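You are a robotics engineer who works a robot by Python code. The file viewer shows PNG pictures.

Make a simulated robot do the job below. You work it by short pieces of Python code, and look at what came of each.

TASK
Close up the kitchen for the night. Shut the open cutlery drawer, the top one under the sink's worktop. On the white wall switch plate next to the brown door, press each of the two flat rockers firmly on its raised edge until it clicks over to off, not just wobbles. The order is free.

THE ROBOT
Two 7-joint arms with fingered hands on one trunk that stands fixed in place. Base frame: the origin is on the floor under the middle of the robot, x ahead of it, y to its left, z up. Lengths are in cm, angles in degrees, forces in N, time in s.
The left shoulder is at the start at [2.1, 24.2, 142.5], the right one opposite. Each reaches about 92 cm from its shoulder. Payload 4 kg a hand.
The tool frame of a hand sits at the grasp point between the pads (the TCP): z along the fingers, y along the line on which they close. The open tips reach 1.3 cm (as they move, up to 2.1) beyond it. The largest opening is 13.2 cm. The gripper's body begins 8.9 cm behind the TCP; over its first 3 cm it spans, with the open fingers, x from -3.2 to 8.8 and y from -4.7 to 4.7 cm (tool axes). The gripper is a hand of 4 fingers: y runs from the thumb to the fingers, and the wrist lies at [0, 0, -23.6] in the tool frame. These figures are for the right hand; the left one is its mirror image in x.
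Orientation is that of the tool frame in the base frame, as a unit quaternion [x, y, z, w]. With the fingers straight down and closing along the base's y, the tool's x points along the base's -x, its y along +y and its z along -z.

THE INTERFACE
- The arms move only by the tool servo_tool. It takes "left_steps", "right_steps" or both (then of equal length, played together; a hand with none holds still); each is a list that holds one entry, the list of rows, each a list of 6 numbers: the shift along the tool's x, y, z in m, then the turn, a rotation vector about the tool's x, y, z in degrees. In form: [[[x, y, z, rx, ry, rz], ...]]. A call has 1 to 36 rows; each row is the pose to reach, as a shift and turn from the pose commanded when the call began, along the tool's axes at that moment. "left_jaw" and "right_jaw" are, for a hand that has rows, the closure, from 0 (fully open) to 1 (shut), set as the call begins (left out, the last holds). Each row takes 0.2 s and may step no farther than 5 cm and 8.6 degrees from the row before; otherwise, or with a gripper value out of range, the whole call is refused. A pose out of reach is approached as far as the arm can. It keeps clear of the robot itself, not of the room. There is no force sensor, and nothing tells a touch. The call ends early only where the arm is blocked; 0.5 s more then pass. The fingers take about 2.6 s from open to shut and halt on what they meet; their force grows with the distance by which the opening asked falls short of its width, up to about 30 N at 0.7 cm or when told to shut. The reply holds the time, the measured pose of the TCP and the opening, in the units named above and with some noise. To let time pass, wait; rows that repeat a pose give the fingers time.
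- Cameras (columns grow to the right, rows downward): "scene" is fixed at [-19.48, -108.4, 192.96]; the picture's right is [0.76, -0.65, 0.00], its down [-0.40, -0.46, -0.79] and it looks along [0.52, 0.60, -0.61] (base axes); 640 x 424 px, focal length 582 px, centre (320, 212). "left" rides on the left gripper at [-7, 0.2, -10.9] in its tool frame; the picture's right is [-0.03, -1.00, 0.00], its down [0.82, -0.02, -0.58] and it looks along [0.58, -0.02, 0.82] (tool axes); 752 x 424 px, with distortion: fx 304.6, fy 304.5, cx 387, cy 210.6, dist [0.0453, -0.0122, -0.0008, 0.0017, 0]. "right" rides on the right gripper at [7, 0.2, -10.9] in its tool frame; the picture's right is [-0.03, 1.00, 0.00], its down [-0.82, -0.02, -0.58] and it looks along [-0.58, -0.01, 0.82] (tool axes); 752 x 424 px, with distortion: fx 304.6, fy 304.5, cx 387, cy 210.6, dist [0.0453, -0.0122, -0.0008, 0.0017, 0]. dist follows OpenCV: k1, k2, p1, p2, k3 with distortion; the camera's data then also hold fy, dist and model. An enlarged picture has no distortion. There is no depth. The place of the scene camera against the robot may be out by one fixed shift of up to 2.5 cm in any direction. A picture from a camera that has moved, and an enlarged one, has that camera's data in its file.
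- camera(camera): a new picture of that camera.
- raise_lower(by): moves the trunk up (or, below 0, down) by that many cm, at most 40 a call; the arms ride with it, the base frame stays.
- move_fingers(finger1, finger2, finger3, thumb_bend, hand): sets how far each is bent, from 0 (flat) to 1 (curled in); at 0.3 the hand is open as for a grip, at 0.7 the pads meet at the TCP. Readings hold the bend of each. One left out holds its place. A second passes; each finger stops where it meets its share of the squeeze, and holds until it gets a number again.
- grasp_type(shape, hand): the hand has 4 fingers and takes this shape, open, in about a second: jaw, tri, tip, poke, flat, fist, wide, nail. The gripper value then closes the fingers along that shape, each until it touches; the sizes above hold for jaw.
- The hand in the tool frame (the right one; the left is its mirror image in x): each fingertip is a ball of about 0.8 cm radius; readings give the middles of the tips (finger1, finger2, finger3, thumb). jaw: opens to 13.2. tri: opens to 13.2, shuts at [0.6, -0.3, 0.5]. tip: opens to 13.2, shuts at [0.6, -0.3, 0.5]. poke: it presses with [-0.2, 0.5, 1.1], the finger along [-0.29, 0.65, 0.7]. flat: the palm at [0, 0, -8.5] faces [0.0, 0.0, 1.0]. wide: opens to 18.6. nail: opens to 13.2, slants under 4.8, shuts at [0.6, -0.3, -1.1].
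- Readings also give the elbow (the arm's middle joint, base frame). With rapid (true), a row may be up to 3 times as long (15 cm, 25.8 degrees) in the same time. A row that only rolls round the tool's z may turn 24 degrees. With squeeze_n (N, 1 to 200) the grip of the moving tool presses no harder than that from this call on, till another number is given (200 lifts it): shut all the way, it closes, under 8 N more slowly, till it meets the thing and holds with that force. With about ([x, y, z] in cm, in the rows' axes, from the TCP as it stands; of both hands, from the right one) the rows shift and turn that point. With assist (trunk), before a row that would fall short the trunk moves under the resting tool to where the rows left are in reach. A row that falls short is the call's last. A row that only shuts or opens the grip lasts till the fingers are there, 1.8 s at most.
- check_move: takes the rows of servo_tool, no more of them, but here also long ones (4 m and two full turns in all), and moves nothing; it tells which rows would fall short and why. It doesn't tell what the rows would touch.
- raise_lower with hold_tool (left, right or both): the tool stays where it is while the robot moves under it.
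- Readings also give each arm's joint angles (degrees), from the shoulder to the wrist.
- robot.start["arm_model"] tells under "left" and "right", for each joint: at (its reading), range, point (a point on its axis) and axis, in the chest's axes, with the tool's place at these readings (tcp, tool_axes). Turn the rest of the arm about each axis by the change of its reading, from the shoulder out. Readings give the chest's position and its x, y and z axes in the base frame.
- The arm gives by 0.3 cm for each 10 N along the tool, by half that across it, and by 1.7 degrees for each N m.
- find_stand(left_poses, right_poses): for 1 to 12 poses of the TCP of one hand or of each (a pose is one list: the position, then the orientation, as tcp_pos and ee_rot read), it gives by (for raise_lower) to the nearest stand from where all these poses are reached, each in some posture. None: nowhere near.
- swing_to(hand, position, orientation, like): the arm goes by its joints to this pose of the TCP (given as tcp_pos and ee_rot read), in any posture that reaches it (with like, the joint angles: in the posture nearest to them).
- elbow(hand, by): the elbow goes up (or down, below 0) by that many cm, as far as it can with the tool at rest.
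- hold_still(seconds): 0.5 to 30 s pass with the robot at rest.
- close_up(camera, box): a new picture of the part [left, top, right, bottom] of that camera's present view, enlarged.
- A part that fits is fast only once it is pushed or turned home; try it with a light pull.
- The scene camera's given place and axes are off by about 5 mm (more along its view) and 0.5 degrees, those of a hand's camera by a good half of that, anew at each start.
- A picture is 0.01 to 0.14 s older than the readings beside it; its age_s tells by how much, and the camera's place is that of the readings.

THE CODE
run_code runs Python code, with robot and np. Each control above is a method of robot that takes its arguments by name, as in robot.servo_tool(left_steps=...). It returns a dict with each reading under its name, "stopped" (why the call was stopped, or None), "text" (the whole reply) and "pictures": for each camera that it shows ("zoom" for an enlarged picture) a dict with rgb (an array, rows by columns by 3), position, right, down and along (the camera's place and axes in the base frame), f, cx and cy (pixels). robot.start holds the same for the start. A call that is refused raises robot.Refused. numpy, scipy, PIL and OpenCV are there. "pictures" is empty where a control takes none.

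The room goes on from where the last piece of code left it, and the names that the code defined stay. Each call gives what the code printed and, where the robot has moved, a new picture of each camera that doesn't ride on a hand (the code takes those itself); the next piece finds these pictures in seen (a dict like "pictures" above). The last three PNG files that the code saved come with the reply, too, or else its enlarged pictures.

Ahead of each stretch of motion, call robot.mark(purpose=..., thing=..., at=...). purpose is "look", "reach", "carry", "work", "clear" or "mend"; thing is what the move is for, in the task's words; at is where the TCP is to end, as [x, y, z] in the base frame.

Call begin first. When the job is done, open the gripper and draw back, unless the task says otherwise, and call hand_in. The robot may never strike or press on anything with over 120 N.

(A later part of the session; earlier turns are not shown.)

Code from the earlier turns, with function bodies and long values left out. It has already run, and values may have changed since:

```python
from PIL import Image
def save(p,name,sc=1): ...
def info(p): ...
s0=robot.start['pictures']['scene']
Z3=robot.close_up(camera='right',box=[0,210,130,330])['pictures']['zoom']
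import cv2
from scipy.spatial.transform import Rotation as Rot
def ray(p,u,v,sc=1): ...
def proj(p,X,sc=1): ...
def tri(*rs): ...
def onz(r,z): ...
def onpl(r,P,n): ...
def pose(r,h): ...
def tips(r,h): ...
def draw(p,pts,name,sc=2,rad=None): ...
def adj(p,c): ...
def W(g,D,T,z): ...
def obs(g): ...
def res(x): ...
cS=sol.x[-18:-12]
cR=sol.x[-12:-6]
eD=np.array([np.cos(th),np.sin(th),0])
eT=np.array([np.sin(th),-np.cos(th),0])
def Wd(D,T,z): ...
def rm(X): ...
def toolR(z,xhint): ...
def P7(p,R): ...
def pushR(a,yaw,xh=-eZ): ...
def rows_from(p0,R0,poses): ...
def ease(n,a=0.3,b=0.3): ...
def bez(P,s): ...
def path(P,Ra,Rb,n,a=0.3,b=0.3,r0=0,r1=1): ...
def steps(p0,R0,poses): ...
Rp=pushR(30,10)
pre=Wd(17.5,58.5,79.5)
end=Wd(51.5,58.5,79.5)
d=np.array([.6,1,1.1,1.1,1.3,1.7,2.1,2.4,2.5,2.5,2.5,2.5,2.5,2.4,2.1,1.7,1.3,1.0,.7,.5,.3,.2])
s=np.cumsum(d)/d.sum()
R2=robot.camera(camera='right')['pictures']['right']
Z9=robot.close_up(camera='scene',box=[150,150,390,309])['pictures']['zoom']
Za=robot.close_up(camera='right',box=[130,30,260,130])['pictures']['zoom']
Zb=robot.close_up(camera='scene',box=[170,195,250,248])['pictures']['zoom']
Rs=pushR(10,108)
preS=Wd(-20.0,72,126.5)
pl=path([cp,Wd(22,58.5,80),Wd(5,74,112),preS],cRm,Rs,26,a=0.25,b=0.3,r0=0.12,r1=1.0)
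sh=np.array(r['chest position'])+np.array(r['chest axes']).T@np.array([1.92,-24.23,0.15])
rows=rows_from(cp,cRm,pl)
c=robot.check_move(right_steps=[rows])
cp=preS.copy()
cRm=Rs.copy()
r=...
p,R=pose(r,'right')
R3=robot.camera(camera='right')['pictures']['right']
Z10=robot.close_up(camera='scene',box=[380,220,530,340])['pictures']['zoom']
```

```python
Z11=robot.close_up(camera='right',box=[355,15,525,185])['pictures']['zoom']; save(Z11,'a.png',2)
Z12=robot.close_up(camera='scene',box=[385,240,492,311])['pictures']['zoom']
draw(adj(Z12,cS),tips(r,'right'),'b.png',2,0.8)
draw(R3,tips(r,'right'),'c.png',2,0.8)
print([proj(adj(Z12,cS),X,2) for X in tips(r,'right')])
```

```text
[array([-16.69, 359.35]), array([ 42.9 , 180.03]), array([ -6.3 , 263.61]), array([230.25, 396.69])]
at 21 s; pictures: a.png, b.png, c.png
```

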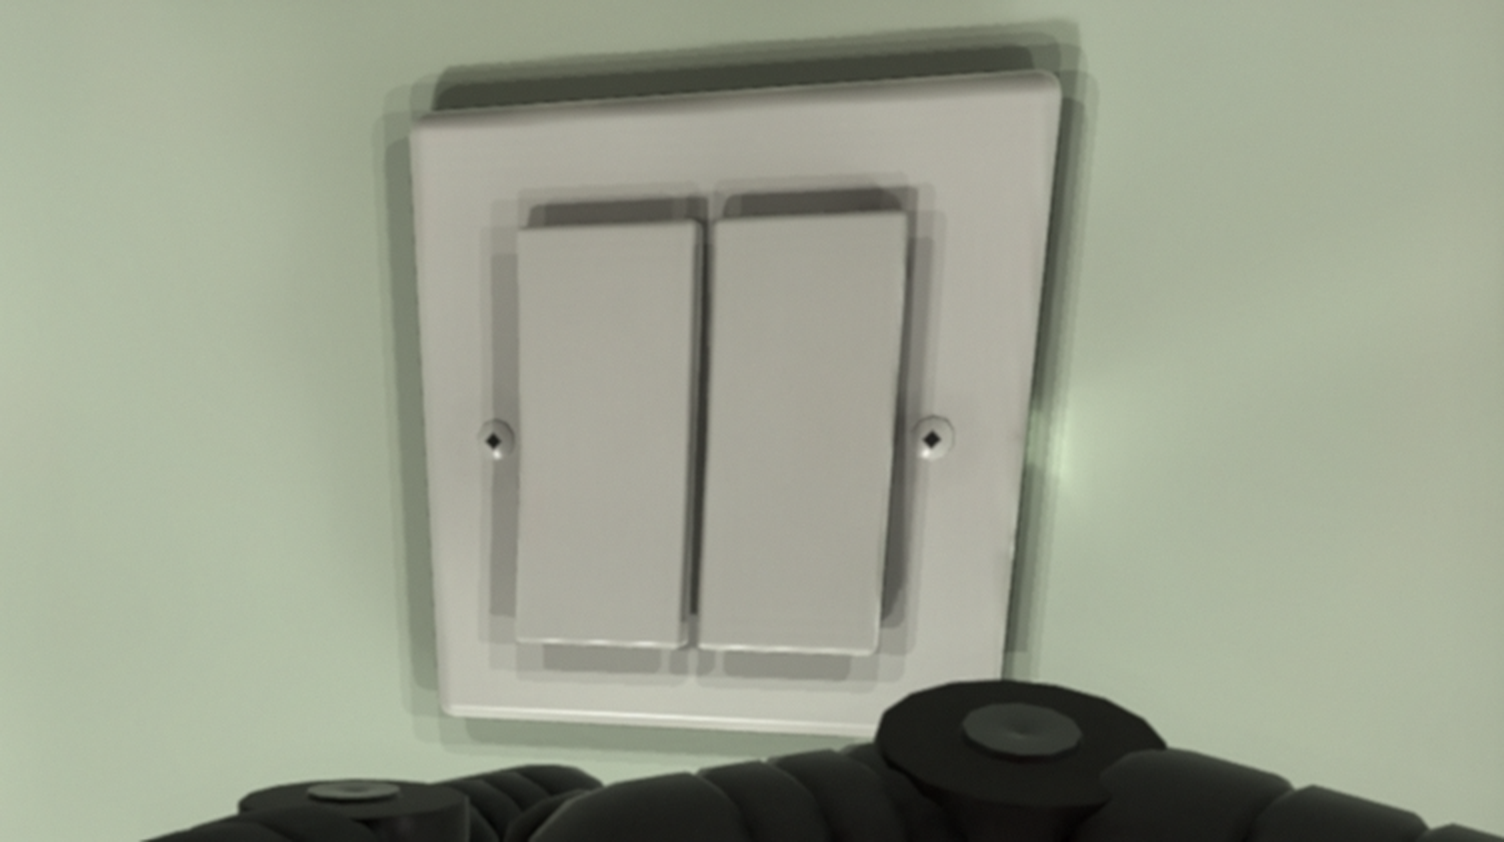

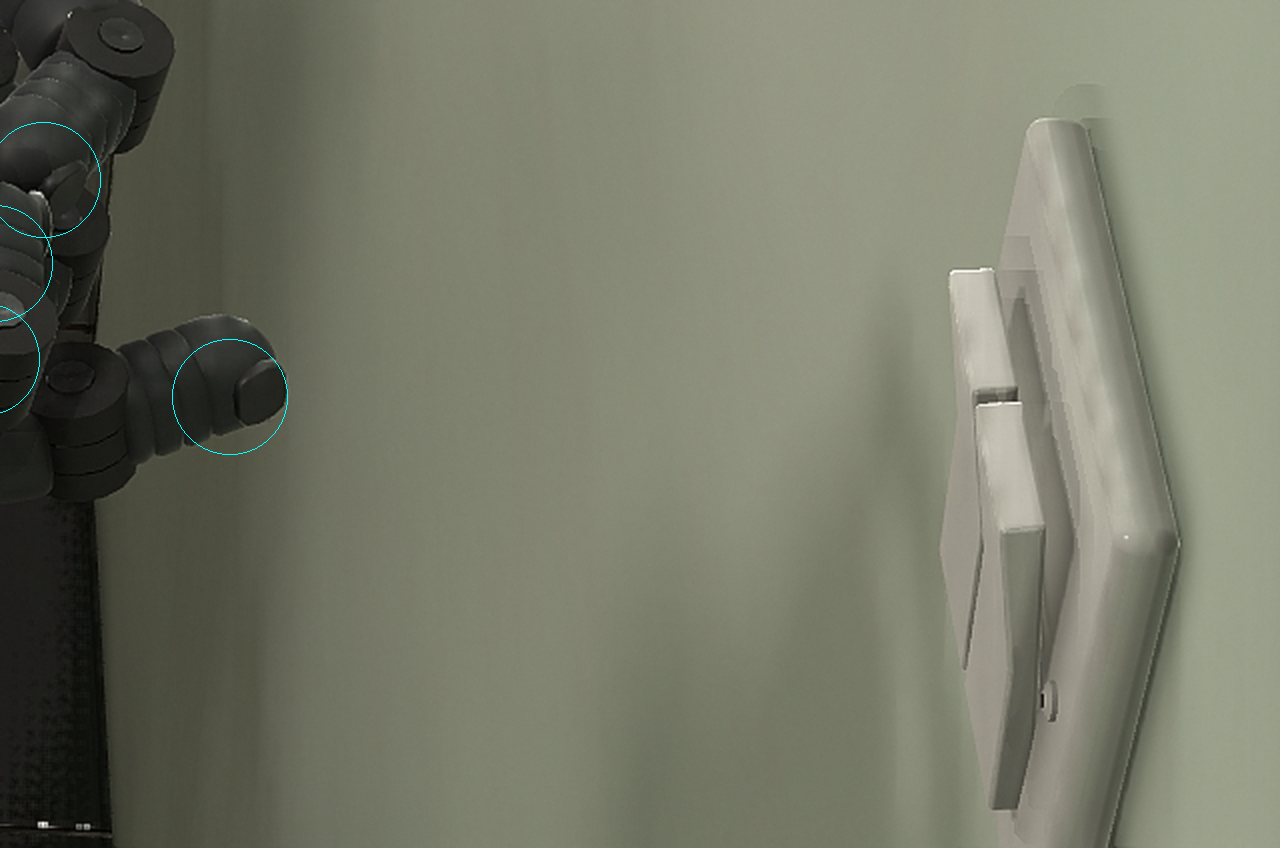

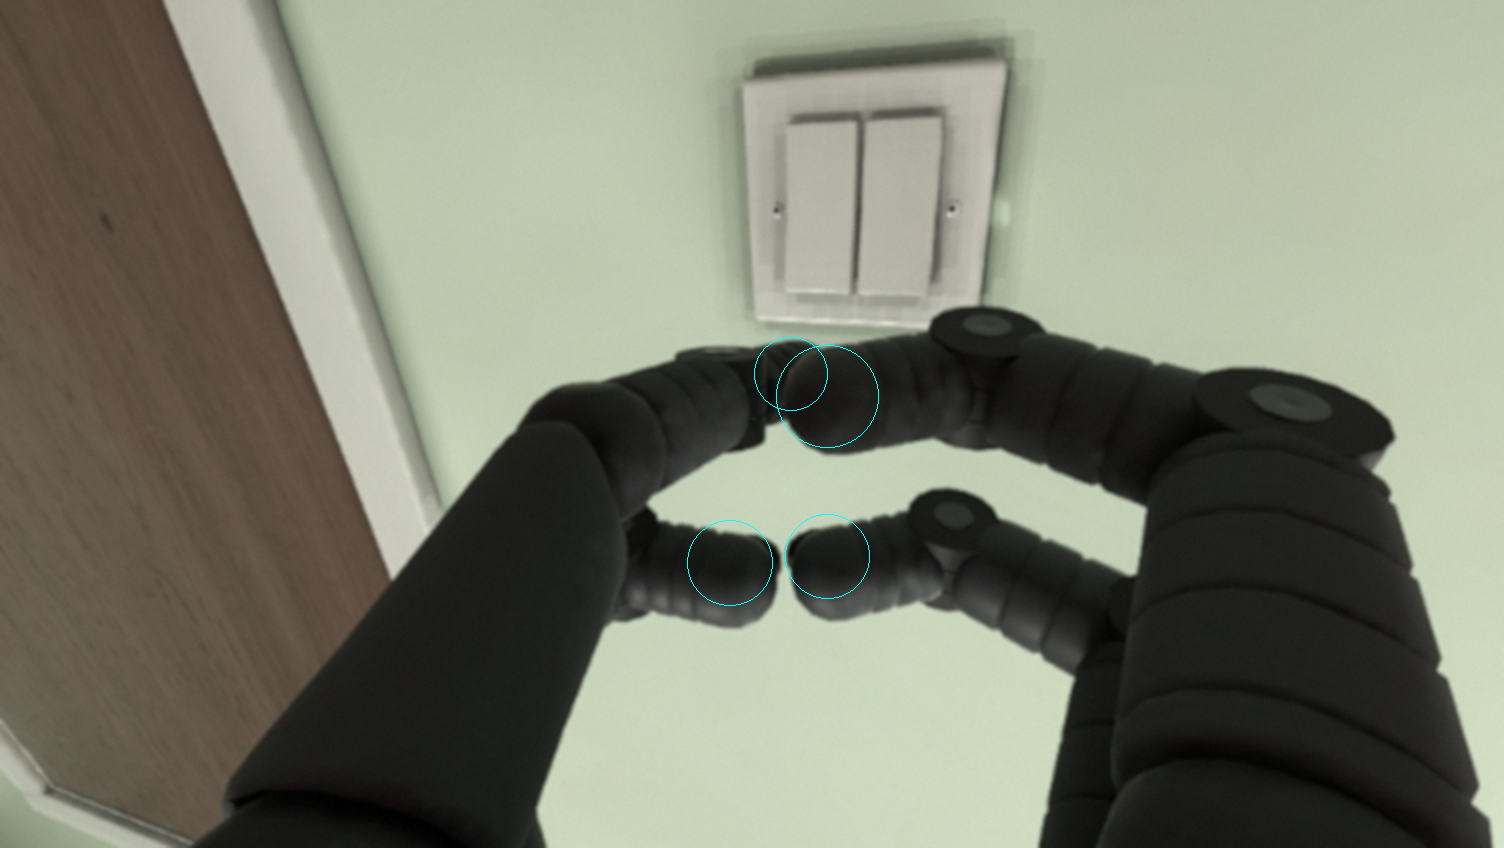

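```python
Z12a=adj(Z12,cS)
for P in (Z11,adj(Z11,cR)):
    for n,a,b in [('A top near',(517,640),(1003,531)),('A top far',(684,644),(976,405)),('B top near',(699,648),(973,391)),('B top far',(876,652),(949,272)),('A bot near',(519,229),(991,809)),('B bot far',(906,212),(940,550)),('screw',(494,440),(1042,701))]:
        X,e=tri(ray(P,*a,2),ray(Z12a,*b,2)); print(n,rm(X),e)
    print('screw w/ first',tri(ray(P,494,440,2),ray(adj(Z3,cR),326,324,2))[1],rm(tri(ray(P,494,440,2),ray(adj(Z3,cR),326,324,2))[0]))
tb=tips(r,'right')[3]; o,d=ray(Z12a,222,374,2); print('thumb',rm(tb),rm(o+d*((tb-o)@d)))
```

```text
A top near [-23.18  82.59 127.14] [0.2, 0.2]
A top far [-20.65  82.61 127.07] [0.18, 0.18]
B top near [-20.43  82.59 127.11] [0.18, 0.18]
B top far [-17.93  82.62 127.04] [0.16, 0.16]
A bot near [-23.17  83.22 121.61] [0.29, 0.29]
B bot far [-18.    83.27 121.53] [0.25, 0.25]
screw [-23.71  83.44 124.4 ] [0.25, 0.25]
screw w/ first [0.16, 0.16] [-23.89  83.95 124.29]
A top near [-23.22  82.58 127.22] [0.18, 0.18]
A top far [-20.74  82.58 127.16] [0.17, 0.17]
B top near [-20.52  82.57 127.21] [0.17, 0.17]
B top far [-18.07  82.59 127.16] [0.17, 0.17]
A bot near [-23.23  83.21 121.78] [0.21, 0.21]
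B bot far [-18.15  83.22 121.74] [0.2, 0.2]
screw [-23.75  83.42 124.52] [0.19, 0.19]
screw w/ first [0.15, 0.15] [-23.83  83.72 124.43]
thumb [-20.07  72.52 126.37] [-19.85  72.39 126.58]
at 21 s; pictures: none, as the robot has not moved
```

```python
tb=tips(r,'right')[3]; off=cp-tb   # commanded TCP minus measured thumb tip
def tgt(D,T,z): return Wd(D,T,z)+off
zP=126.3
a=tgt(-19.25,80.8,zP); b=tgt(-19.25,83.0,zP)
ss=np.cumsum([.6,1.3,1.7,1.7,1.4,1.0,.7]); ss/=ss[-1]
pl=[(cp+(a-cp)*k,Rs) for k in ss]+[(a+(b-a)*k,Rs) for k in (0.23,0.43,0.61,0.77,0.9,1.0)]
rows=rows_from(cp,Rs,pl)
c=robot.check_move(right_steps=[rows]); print(c['text'])
if c['text'].startswith('every row'):
    robot.mark(purpose='work',thing='rocker farther from the door',at=[float(v) for v in b])
    r=robot.servo_tool(right_steps=[rows]); cp=b.copy(); print(r['stopped'],r['right_bend'],r['right_fingertips'],r['right_joint angles'])
    p,R=pose(r,'right'); print(rm(cp),rm(p),np.degrees(Rot.from_matrix(Rs.T@R).as_rotvec()),rm(tips(r,'right')[3]))
R4=robot.camera(camera='right')['pictures']['right']; save(R4,'r.png',2)
Z13=robot.close_up(camera='scene',box=[440,245,510,325])['pictures']['zoom']; save(Z13,'a.png',2)
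```

```text
every row is in reach
right fingertips at the last pose, as now bent (base frame): [[44.7, -68.2, 125.2], [45.0, -68.7, 128.8], [43.3, -69.5, 128.8], [45.9, -71.8, 126.3]]
None [0.81, 0.8, 0.8, 0.31] [[1.79, 1.1, -3.28], [-1.86, 1.09, -3.27], [-1.8, -1.16, -3.3], [0.14, -0.02, 0.52]] [22.3, 91.7, 15.4, 110.8, -155.5, 91.9, 151.4]
[-19.18  82.48 126.43] [-19.28  82.   126.5 ] [-0.12  0.05 -0.02] [-19.45  82.46 126.27]
at 24 s; pictures: scene, r.png, a.png
```

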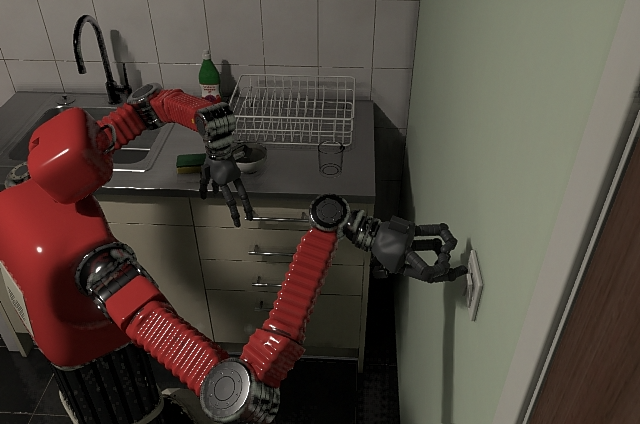

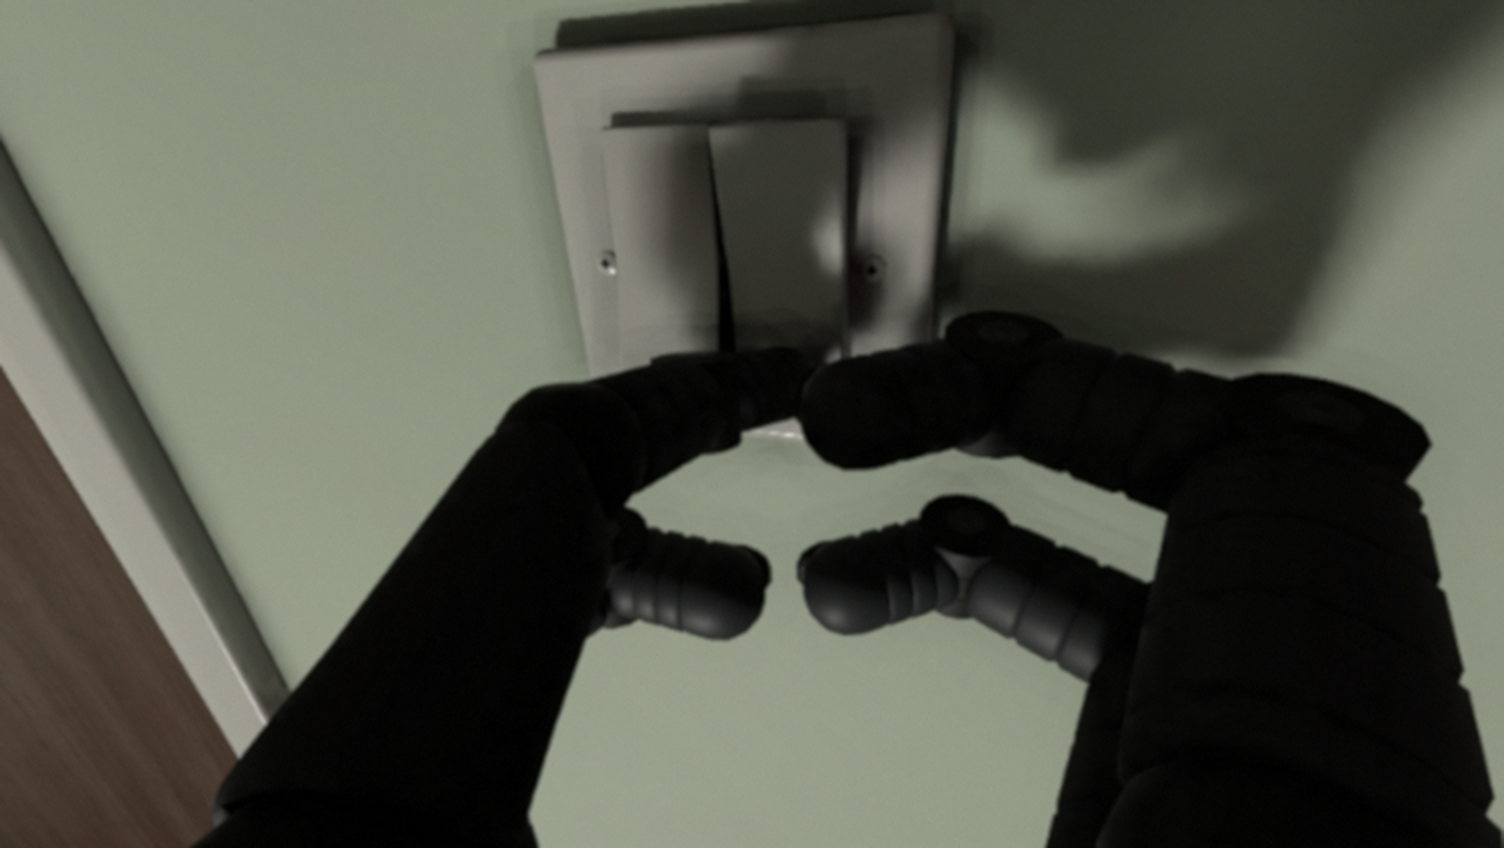

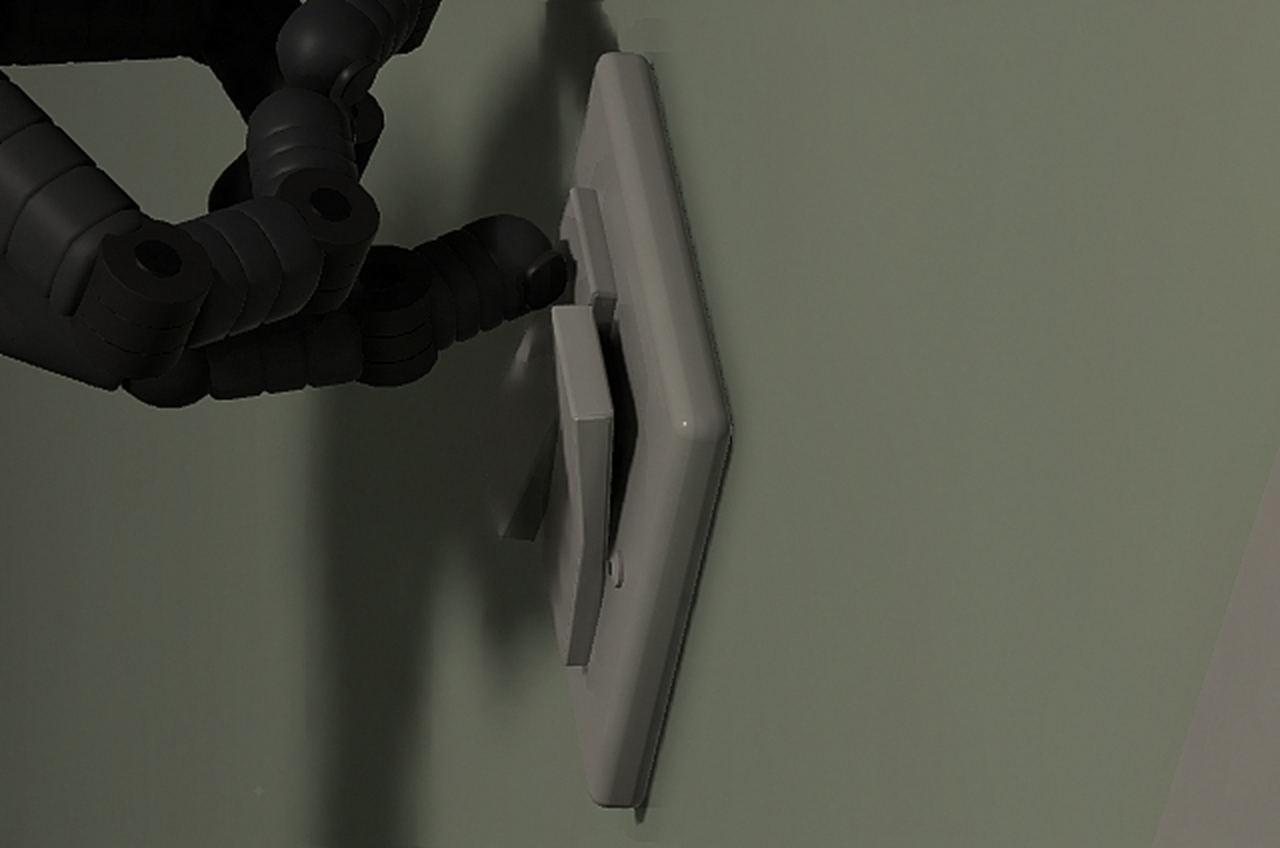

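```python
b2=cp-2.55*eD
def rel(dD,dT): return cp+dD*eD+dT*eT
wp=[rel(0,-.6),rel(0,-1.5),rel(-.5,-2.2),rel(-1.5,-2.5),rel(-2.3,-2.3),rel(-2.55,-1.75),rel(-2.55,-1.25),rel(-2.55,-.85),rel(-2.55,-.5),rel(-2.55,-.22),b2]
rows=rows_from(cp,Rs,[(w,Rs) for w in wp])
c=robot.check_move(right_steps=[rows]); print(c['text'])
if c['text'].startswith('every row'):
    robot.mark(purpose='work',thing='rocker nearer the door',at=[float(v) for v in b2])
    r=robot.servo_tool(right_steps=[rows]); cp=b2.copy(); print(r['stopped'],r['right_bend'],r['right_fingertips'],r['right_joint angles'])
    p,R=pose(r,'right'); print(rm(cp),rm(p),np.degrees(Rot.from_matrix(Rs.T@R).as_rotvec()),rm(tips(r,'right')[3]))
R5=robot.camera(camera='right')['pictures']['right']; save(R5,'r.png',2)
Z14=robot.close_up(camera='scene',box=[440,245,510,325])['pictures']['zoom']; save(Z14,'a.png',2)
```

```text
every row is in reach
right fingertips at the last pose, as now bent (base frame): [[42.9, -69.6, 125.3], [43.2, -70.2, 128.8], [41.3, -71.2, 128.8], [43.8, -73.7, 126.3]]
None [0.81, 0.8, 0.8, 0.31] [[1.79, 1.1, -3.28], [-1.86, 1.09, -3.27], [-1.8, -1.16, -3.3], [0.02, 0.05, 0.55]] [25.3, 81.7, 21.8, 110.9, -161.7, 93.6, 139.1]
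[-21.73  82.48 126.43] [-21.91  81.83 126.68] [ 0.06  0.11 -0.05] [-22.03  82.36 126.56]
at 27 s; pictures: scene, r.png, a.png
```

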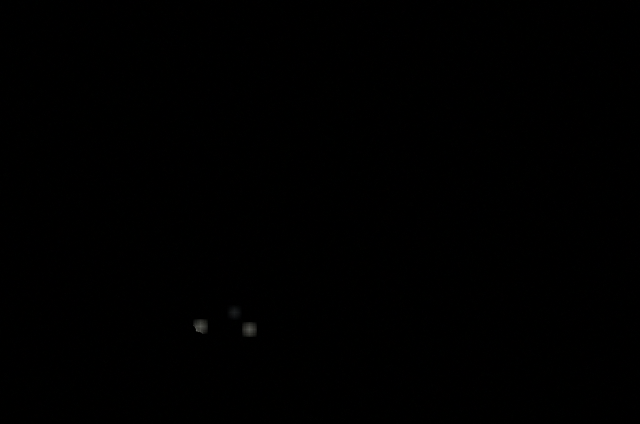

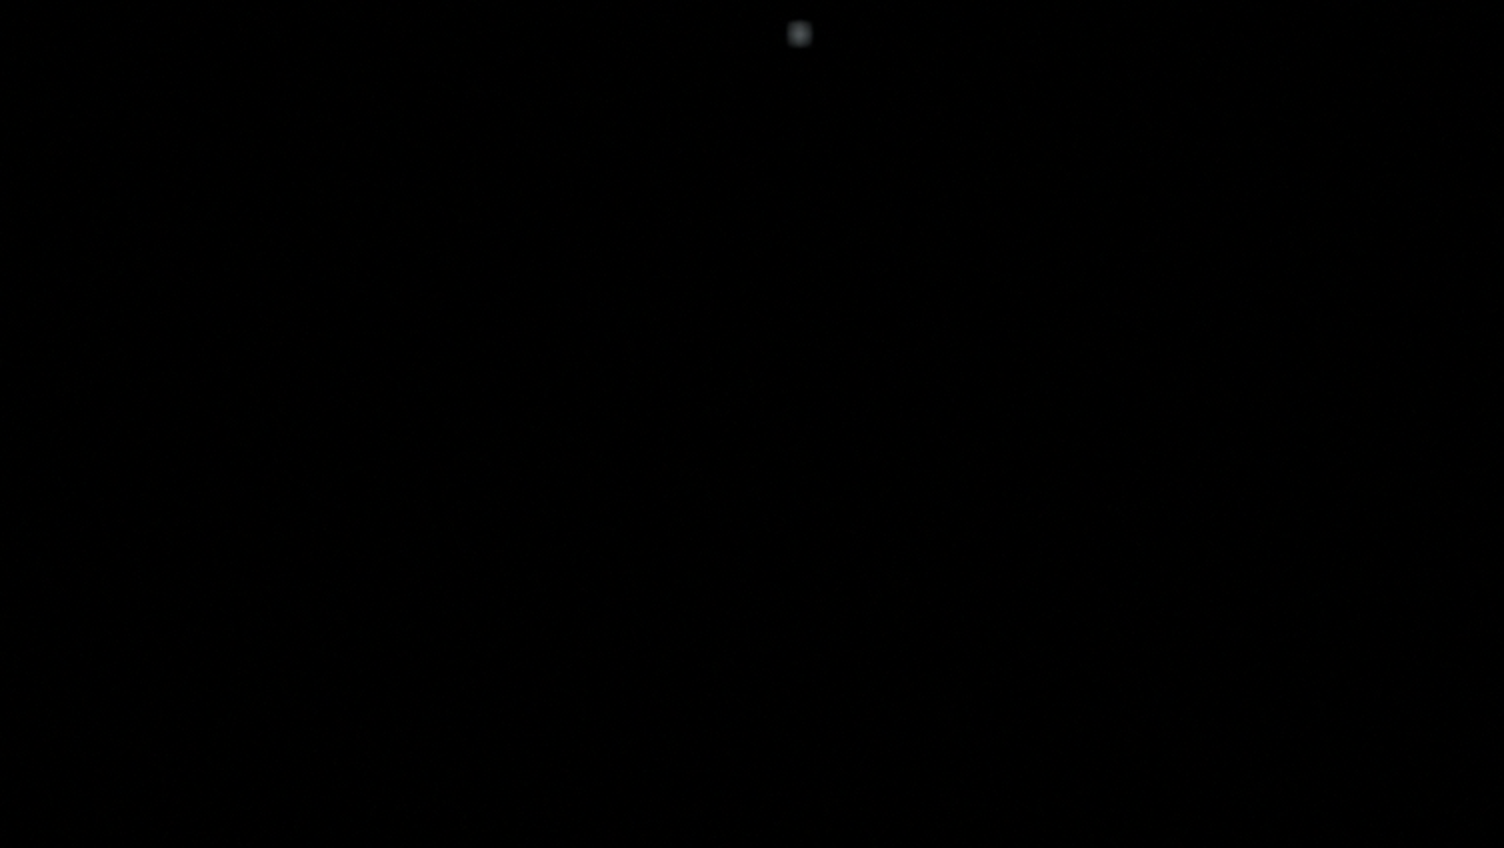

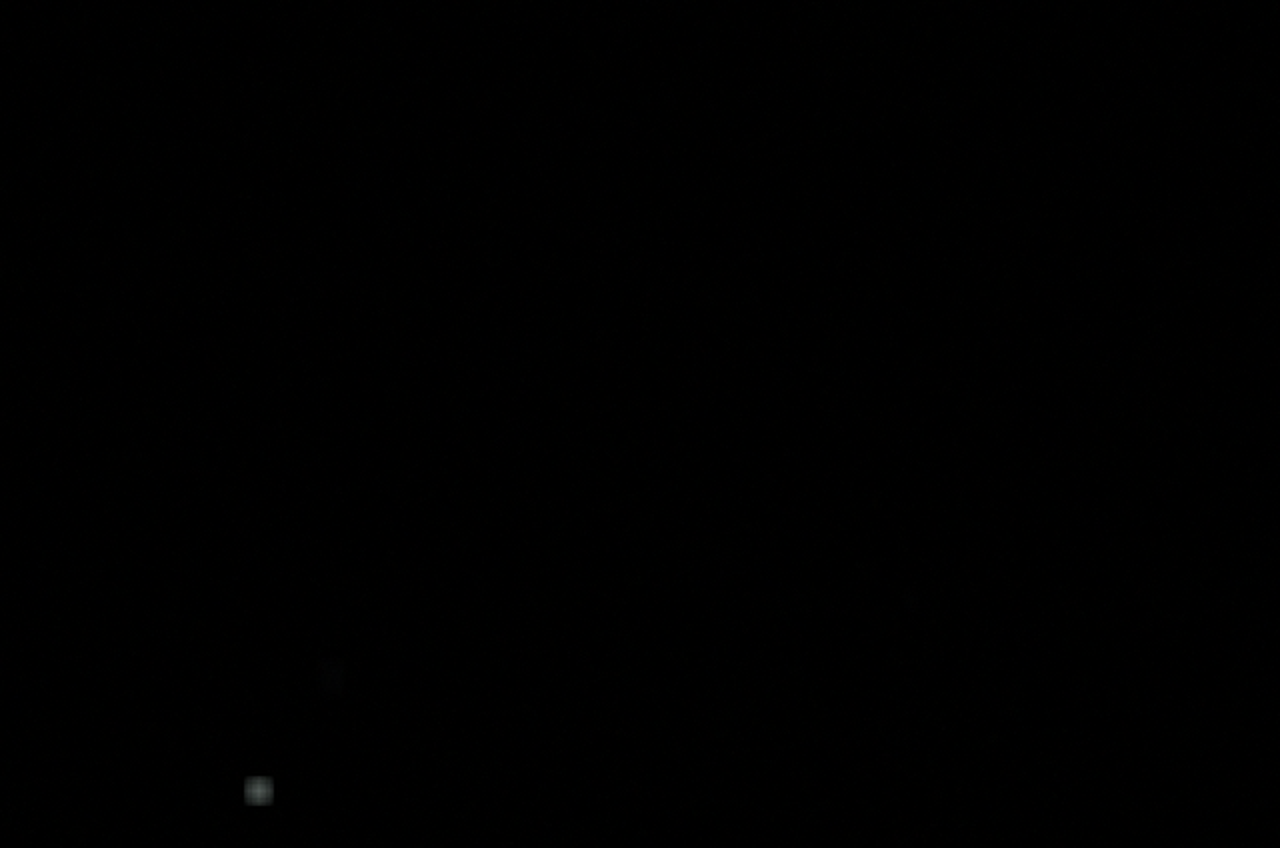

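```python
fin=Wd(-14,67,123); Rf=pushR(12,97)
pl=path([cp,cp-7*eT,fin],Rs,Rf,10,a=0.4,b=0.35,r0=0.2,r1=1.0)
rows=rows_from(cp,Rs,pl)
c=robot.check_move(right_steps=[rows]); print(c['text'])
if c['text'].startswith('every row'):
    robot.mark(purpose='clear',thing='wall switch',at=[float(v) for v in fin])
    r=robot.servo_tool(right_steps=[rows]); print(r['stopped'])
    if r['stopped'] is None: r=robot.grasp_type(shape='jaw',hand='right')
    print(r['text']); print([rm(t) for t in tips(r,'right')])
    S=robot.camera(camera='scene')['pictures']['scene']; R6=robot.camera(camera='right')['pictures']['right']
    print(S['rgb'].mean(),R6['rgb'].mean(),s0['rgb'].mean())
    for P,n in((S,'a.png'),(R6,'r.png')):
        g=cv2.GaussianBlur(P['rgb'].astype(np.float32),(0,0),1.5); Image.fromarray(np.clip(g*30,0,255).astype(np.uint8)).save(n)
```

```text
every row is in reach
right fingertips at the last pose, as now bent (base frame): [[36.5, -53.4, 122.0], [37.0, -54.0, 125.5], [35.3, -55.4, 125.5], [38.3, -57.4, 122.9]]
None
clock: 29.9
left_tcp_pos: [39.26, -6.86, 106.45]
left_ee_rot: [-0.001, 1.0, 0.0, 0.0]
left_opening: 13.17
left_shape: jaw
left_bend: [0.3, 0.3, 0.3, 0.3]
left_fingertips: [[-1.83, 7.4, 0.43], [1.82, 7.38, 0.5], [1.75, -7.36, 0.49], [-1.77, -7.34, 0.54]]
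left_joint angles: [110.4, 5.6, -75.7, 96.9, -73.6, 103.3, 5.1]
left_elbow: [38.86, 24.6, 122.04]
right_tcp_pos: [37.95, -57.08, 123.13]
right_ee_rot: [0.337, 0.701, -0.273, 0.567]
right_opening: 13.14
right_shape: jaw
right_bend: [0.31, 0.31, 0.31, 0.3]
right_fingertips: [[1.78, 7.19, 0.58], [-1.78, 7.24, 0.64], [-1.8, -7.17, 0.66], [1.81, -7.1, 0.7]]
right_joint angles: [18.0, 77.5, 34.2, 141.4, -151.3, 113.9, 144.2]
right_elbow: [8.77, -59.1, 106.94]
trunk travel left (down, up): [-35.0, 40.5]
chest position: [2.84, -0.03, 112.45]
chest axes: [[0.994, 0.0, -0.1094], [0.0, 1.0, 0.0001], [0.1094, -0.0001, 0.994]]
[array([ -7.17,  68.11, 121.26]), array([ -7.21,  68.92, 124.73]), array([-21.52,  67.18, 124.76]), array([-21.36,  66.48, 121.22])]
0.34395636792452833 0.2752805934698247 92.64252039111635
at 30 s; pictures: scene, a.png, r.png
```

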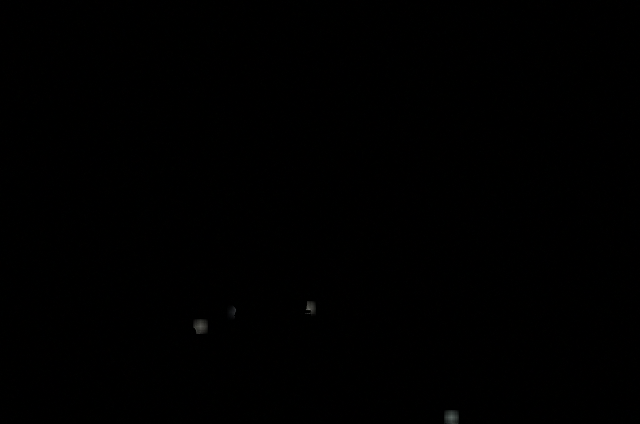

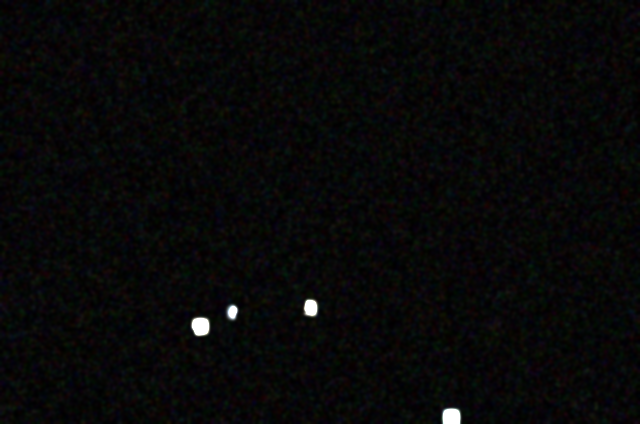

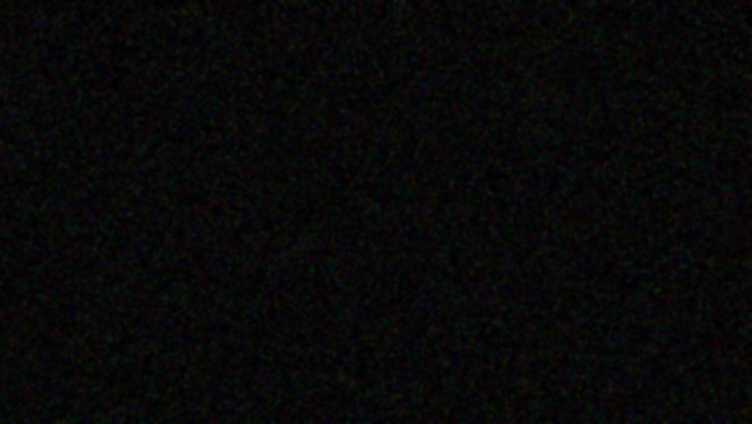

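Request:
hand_in()

```text
Handed in.
```

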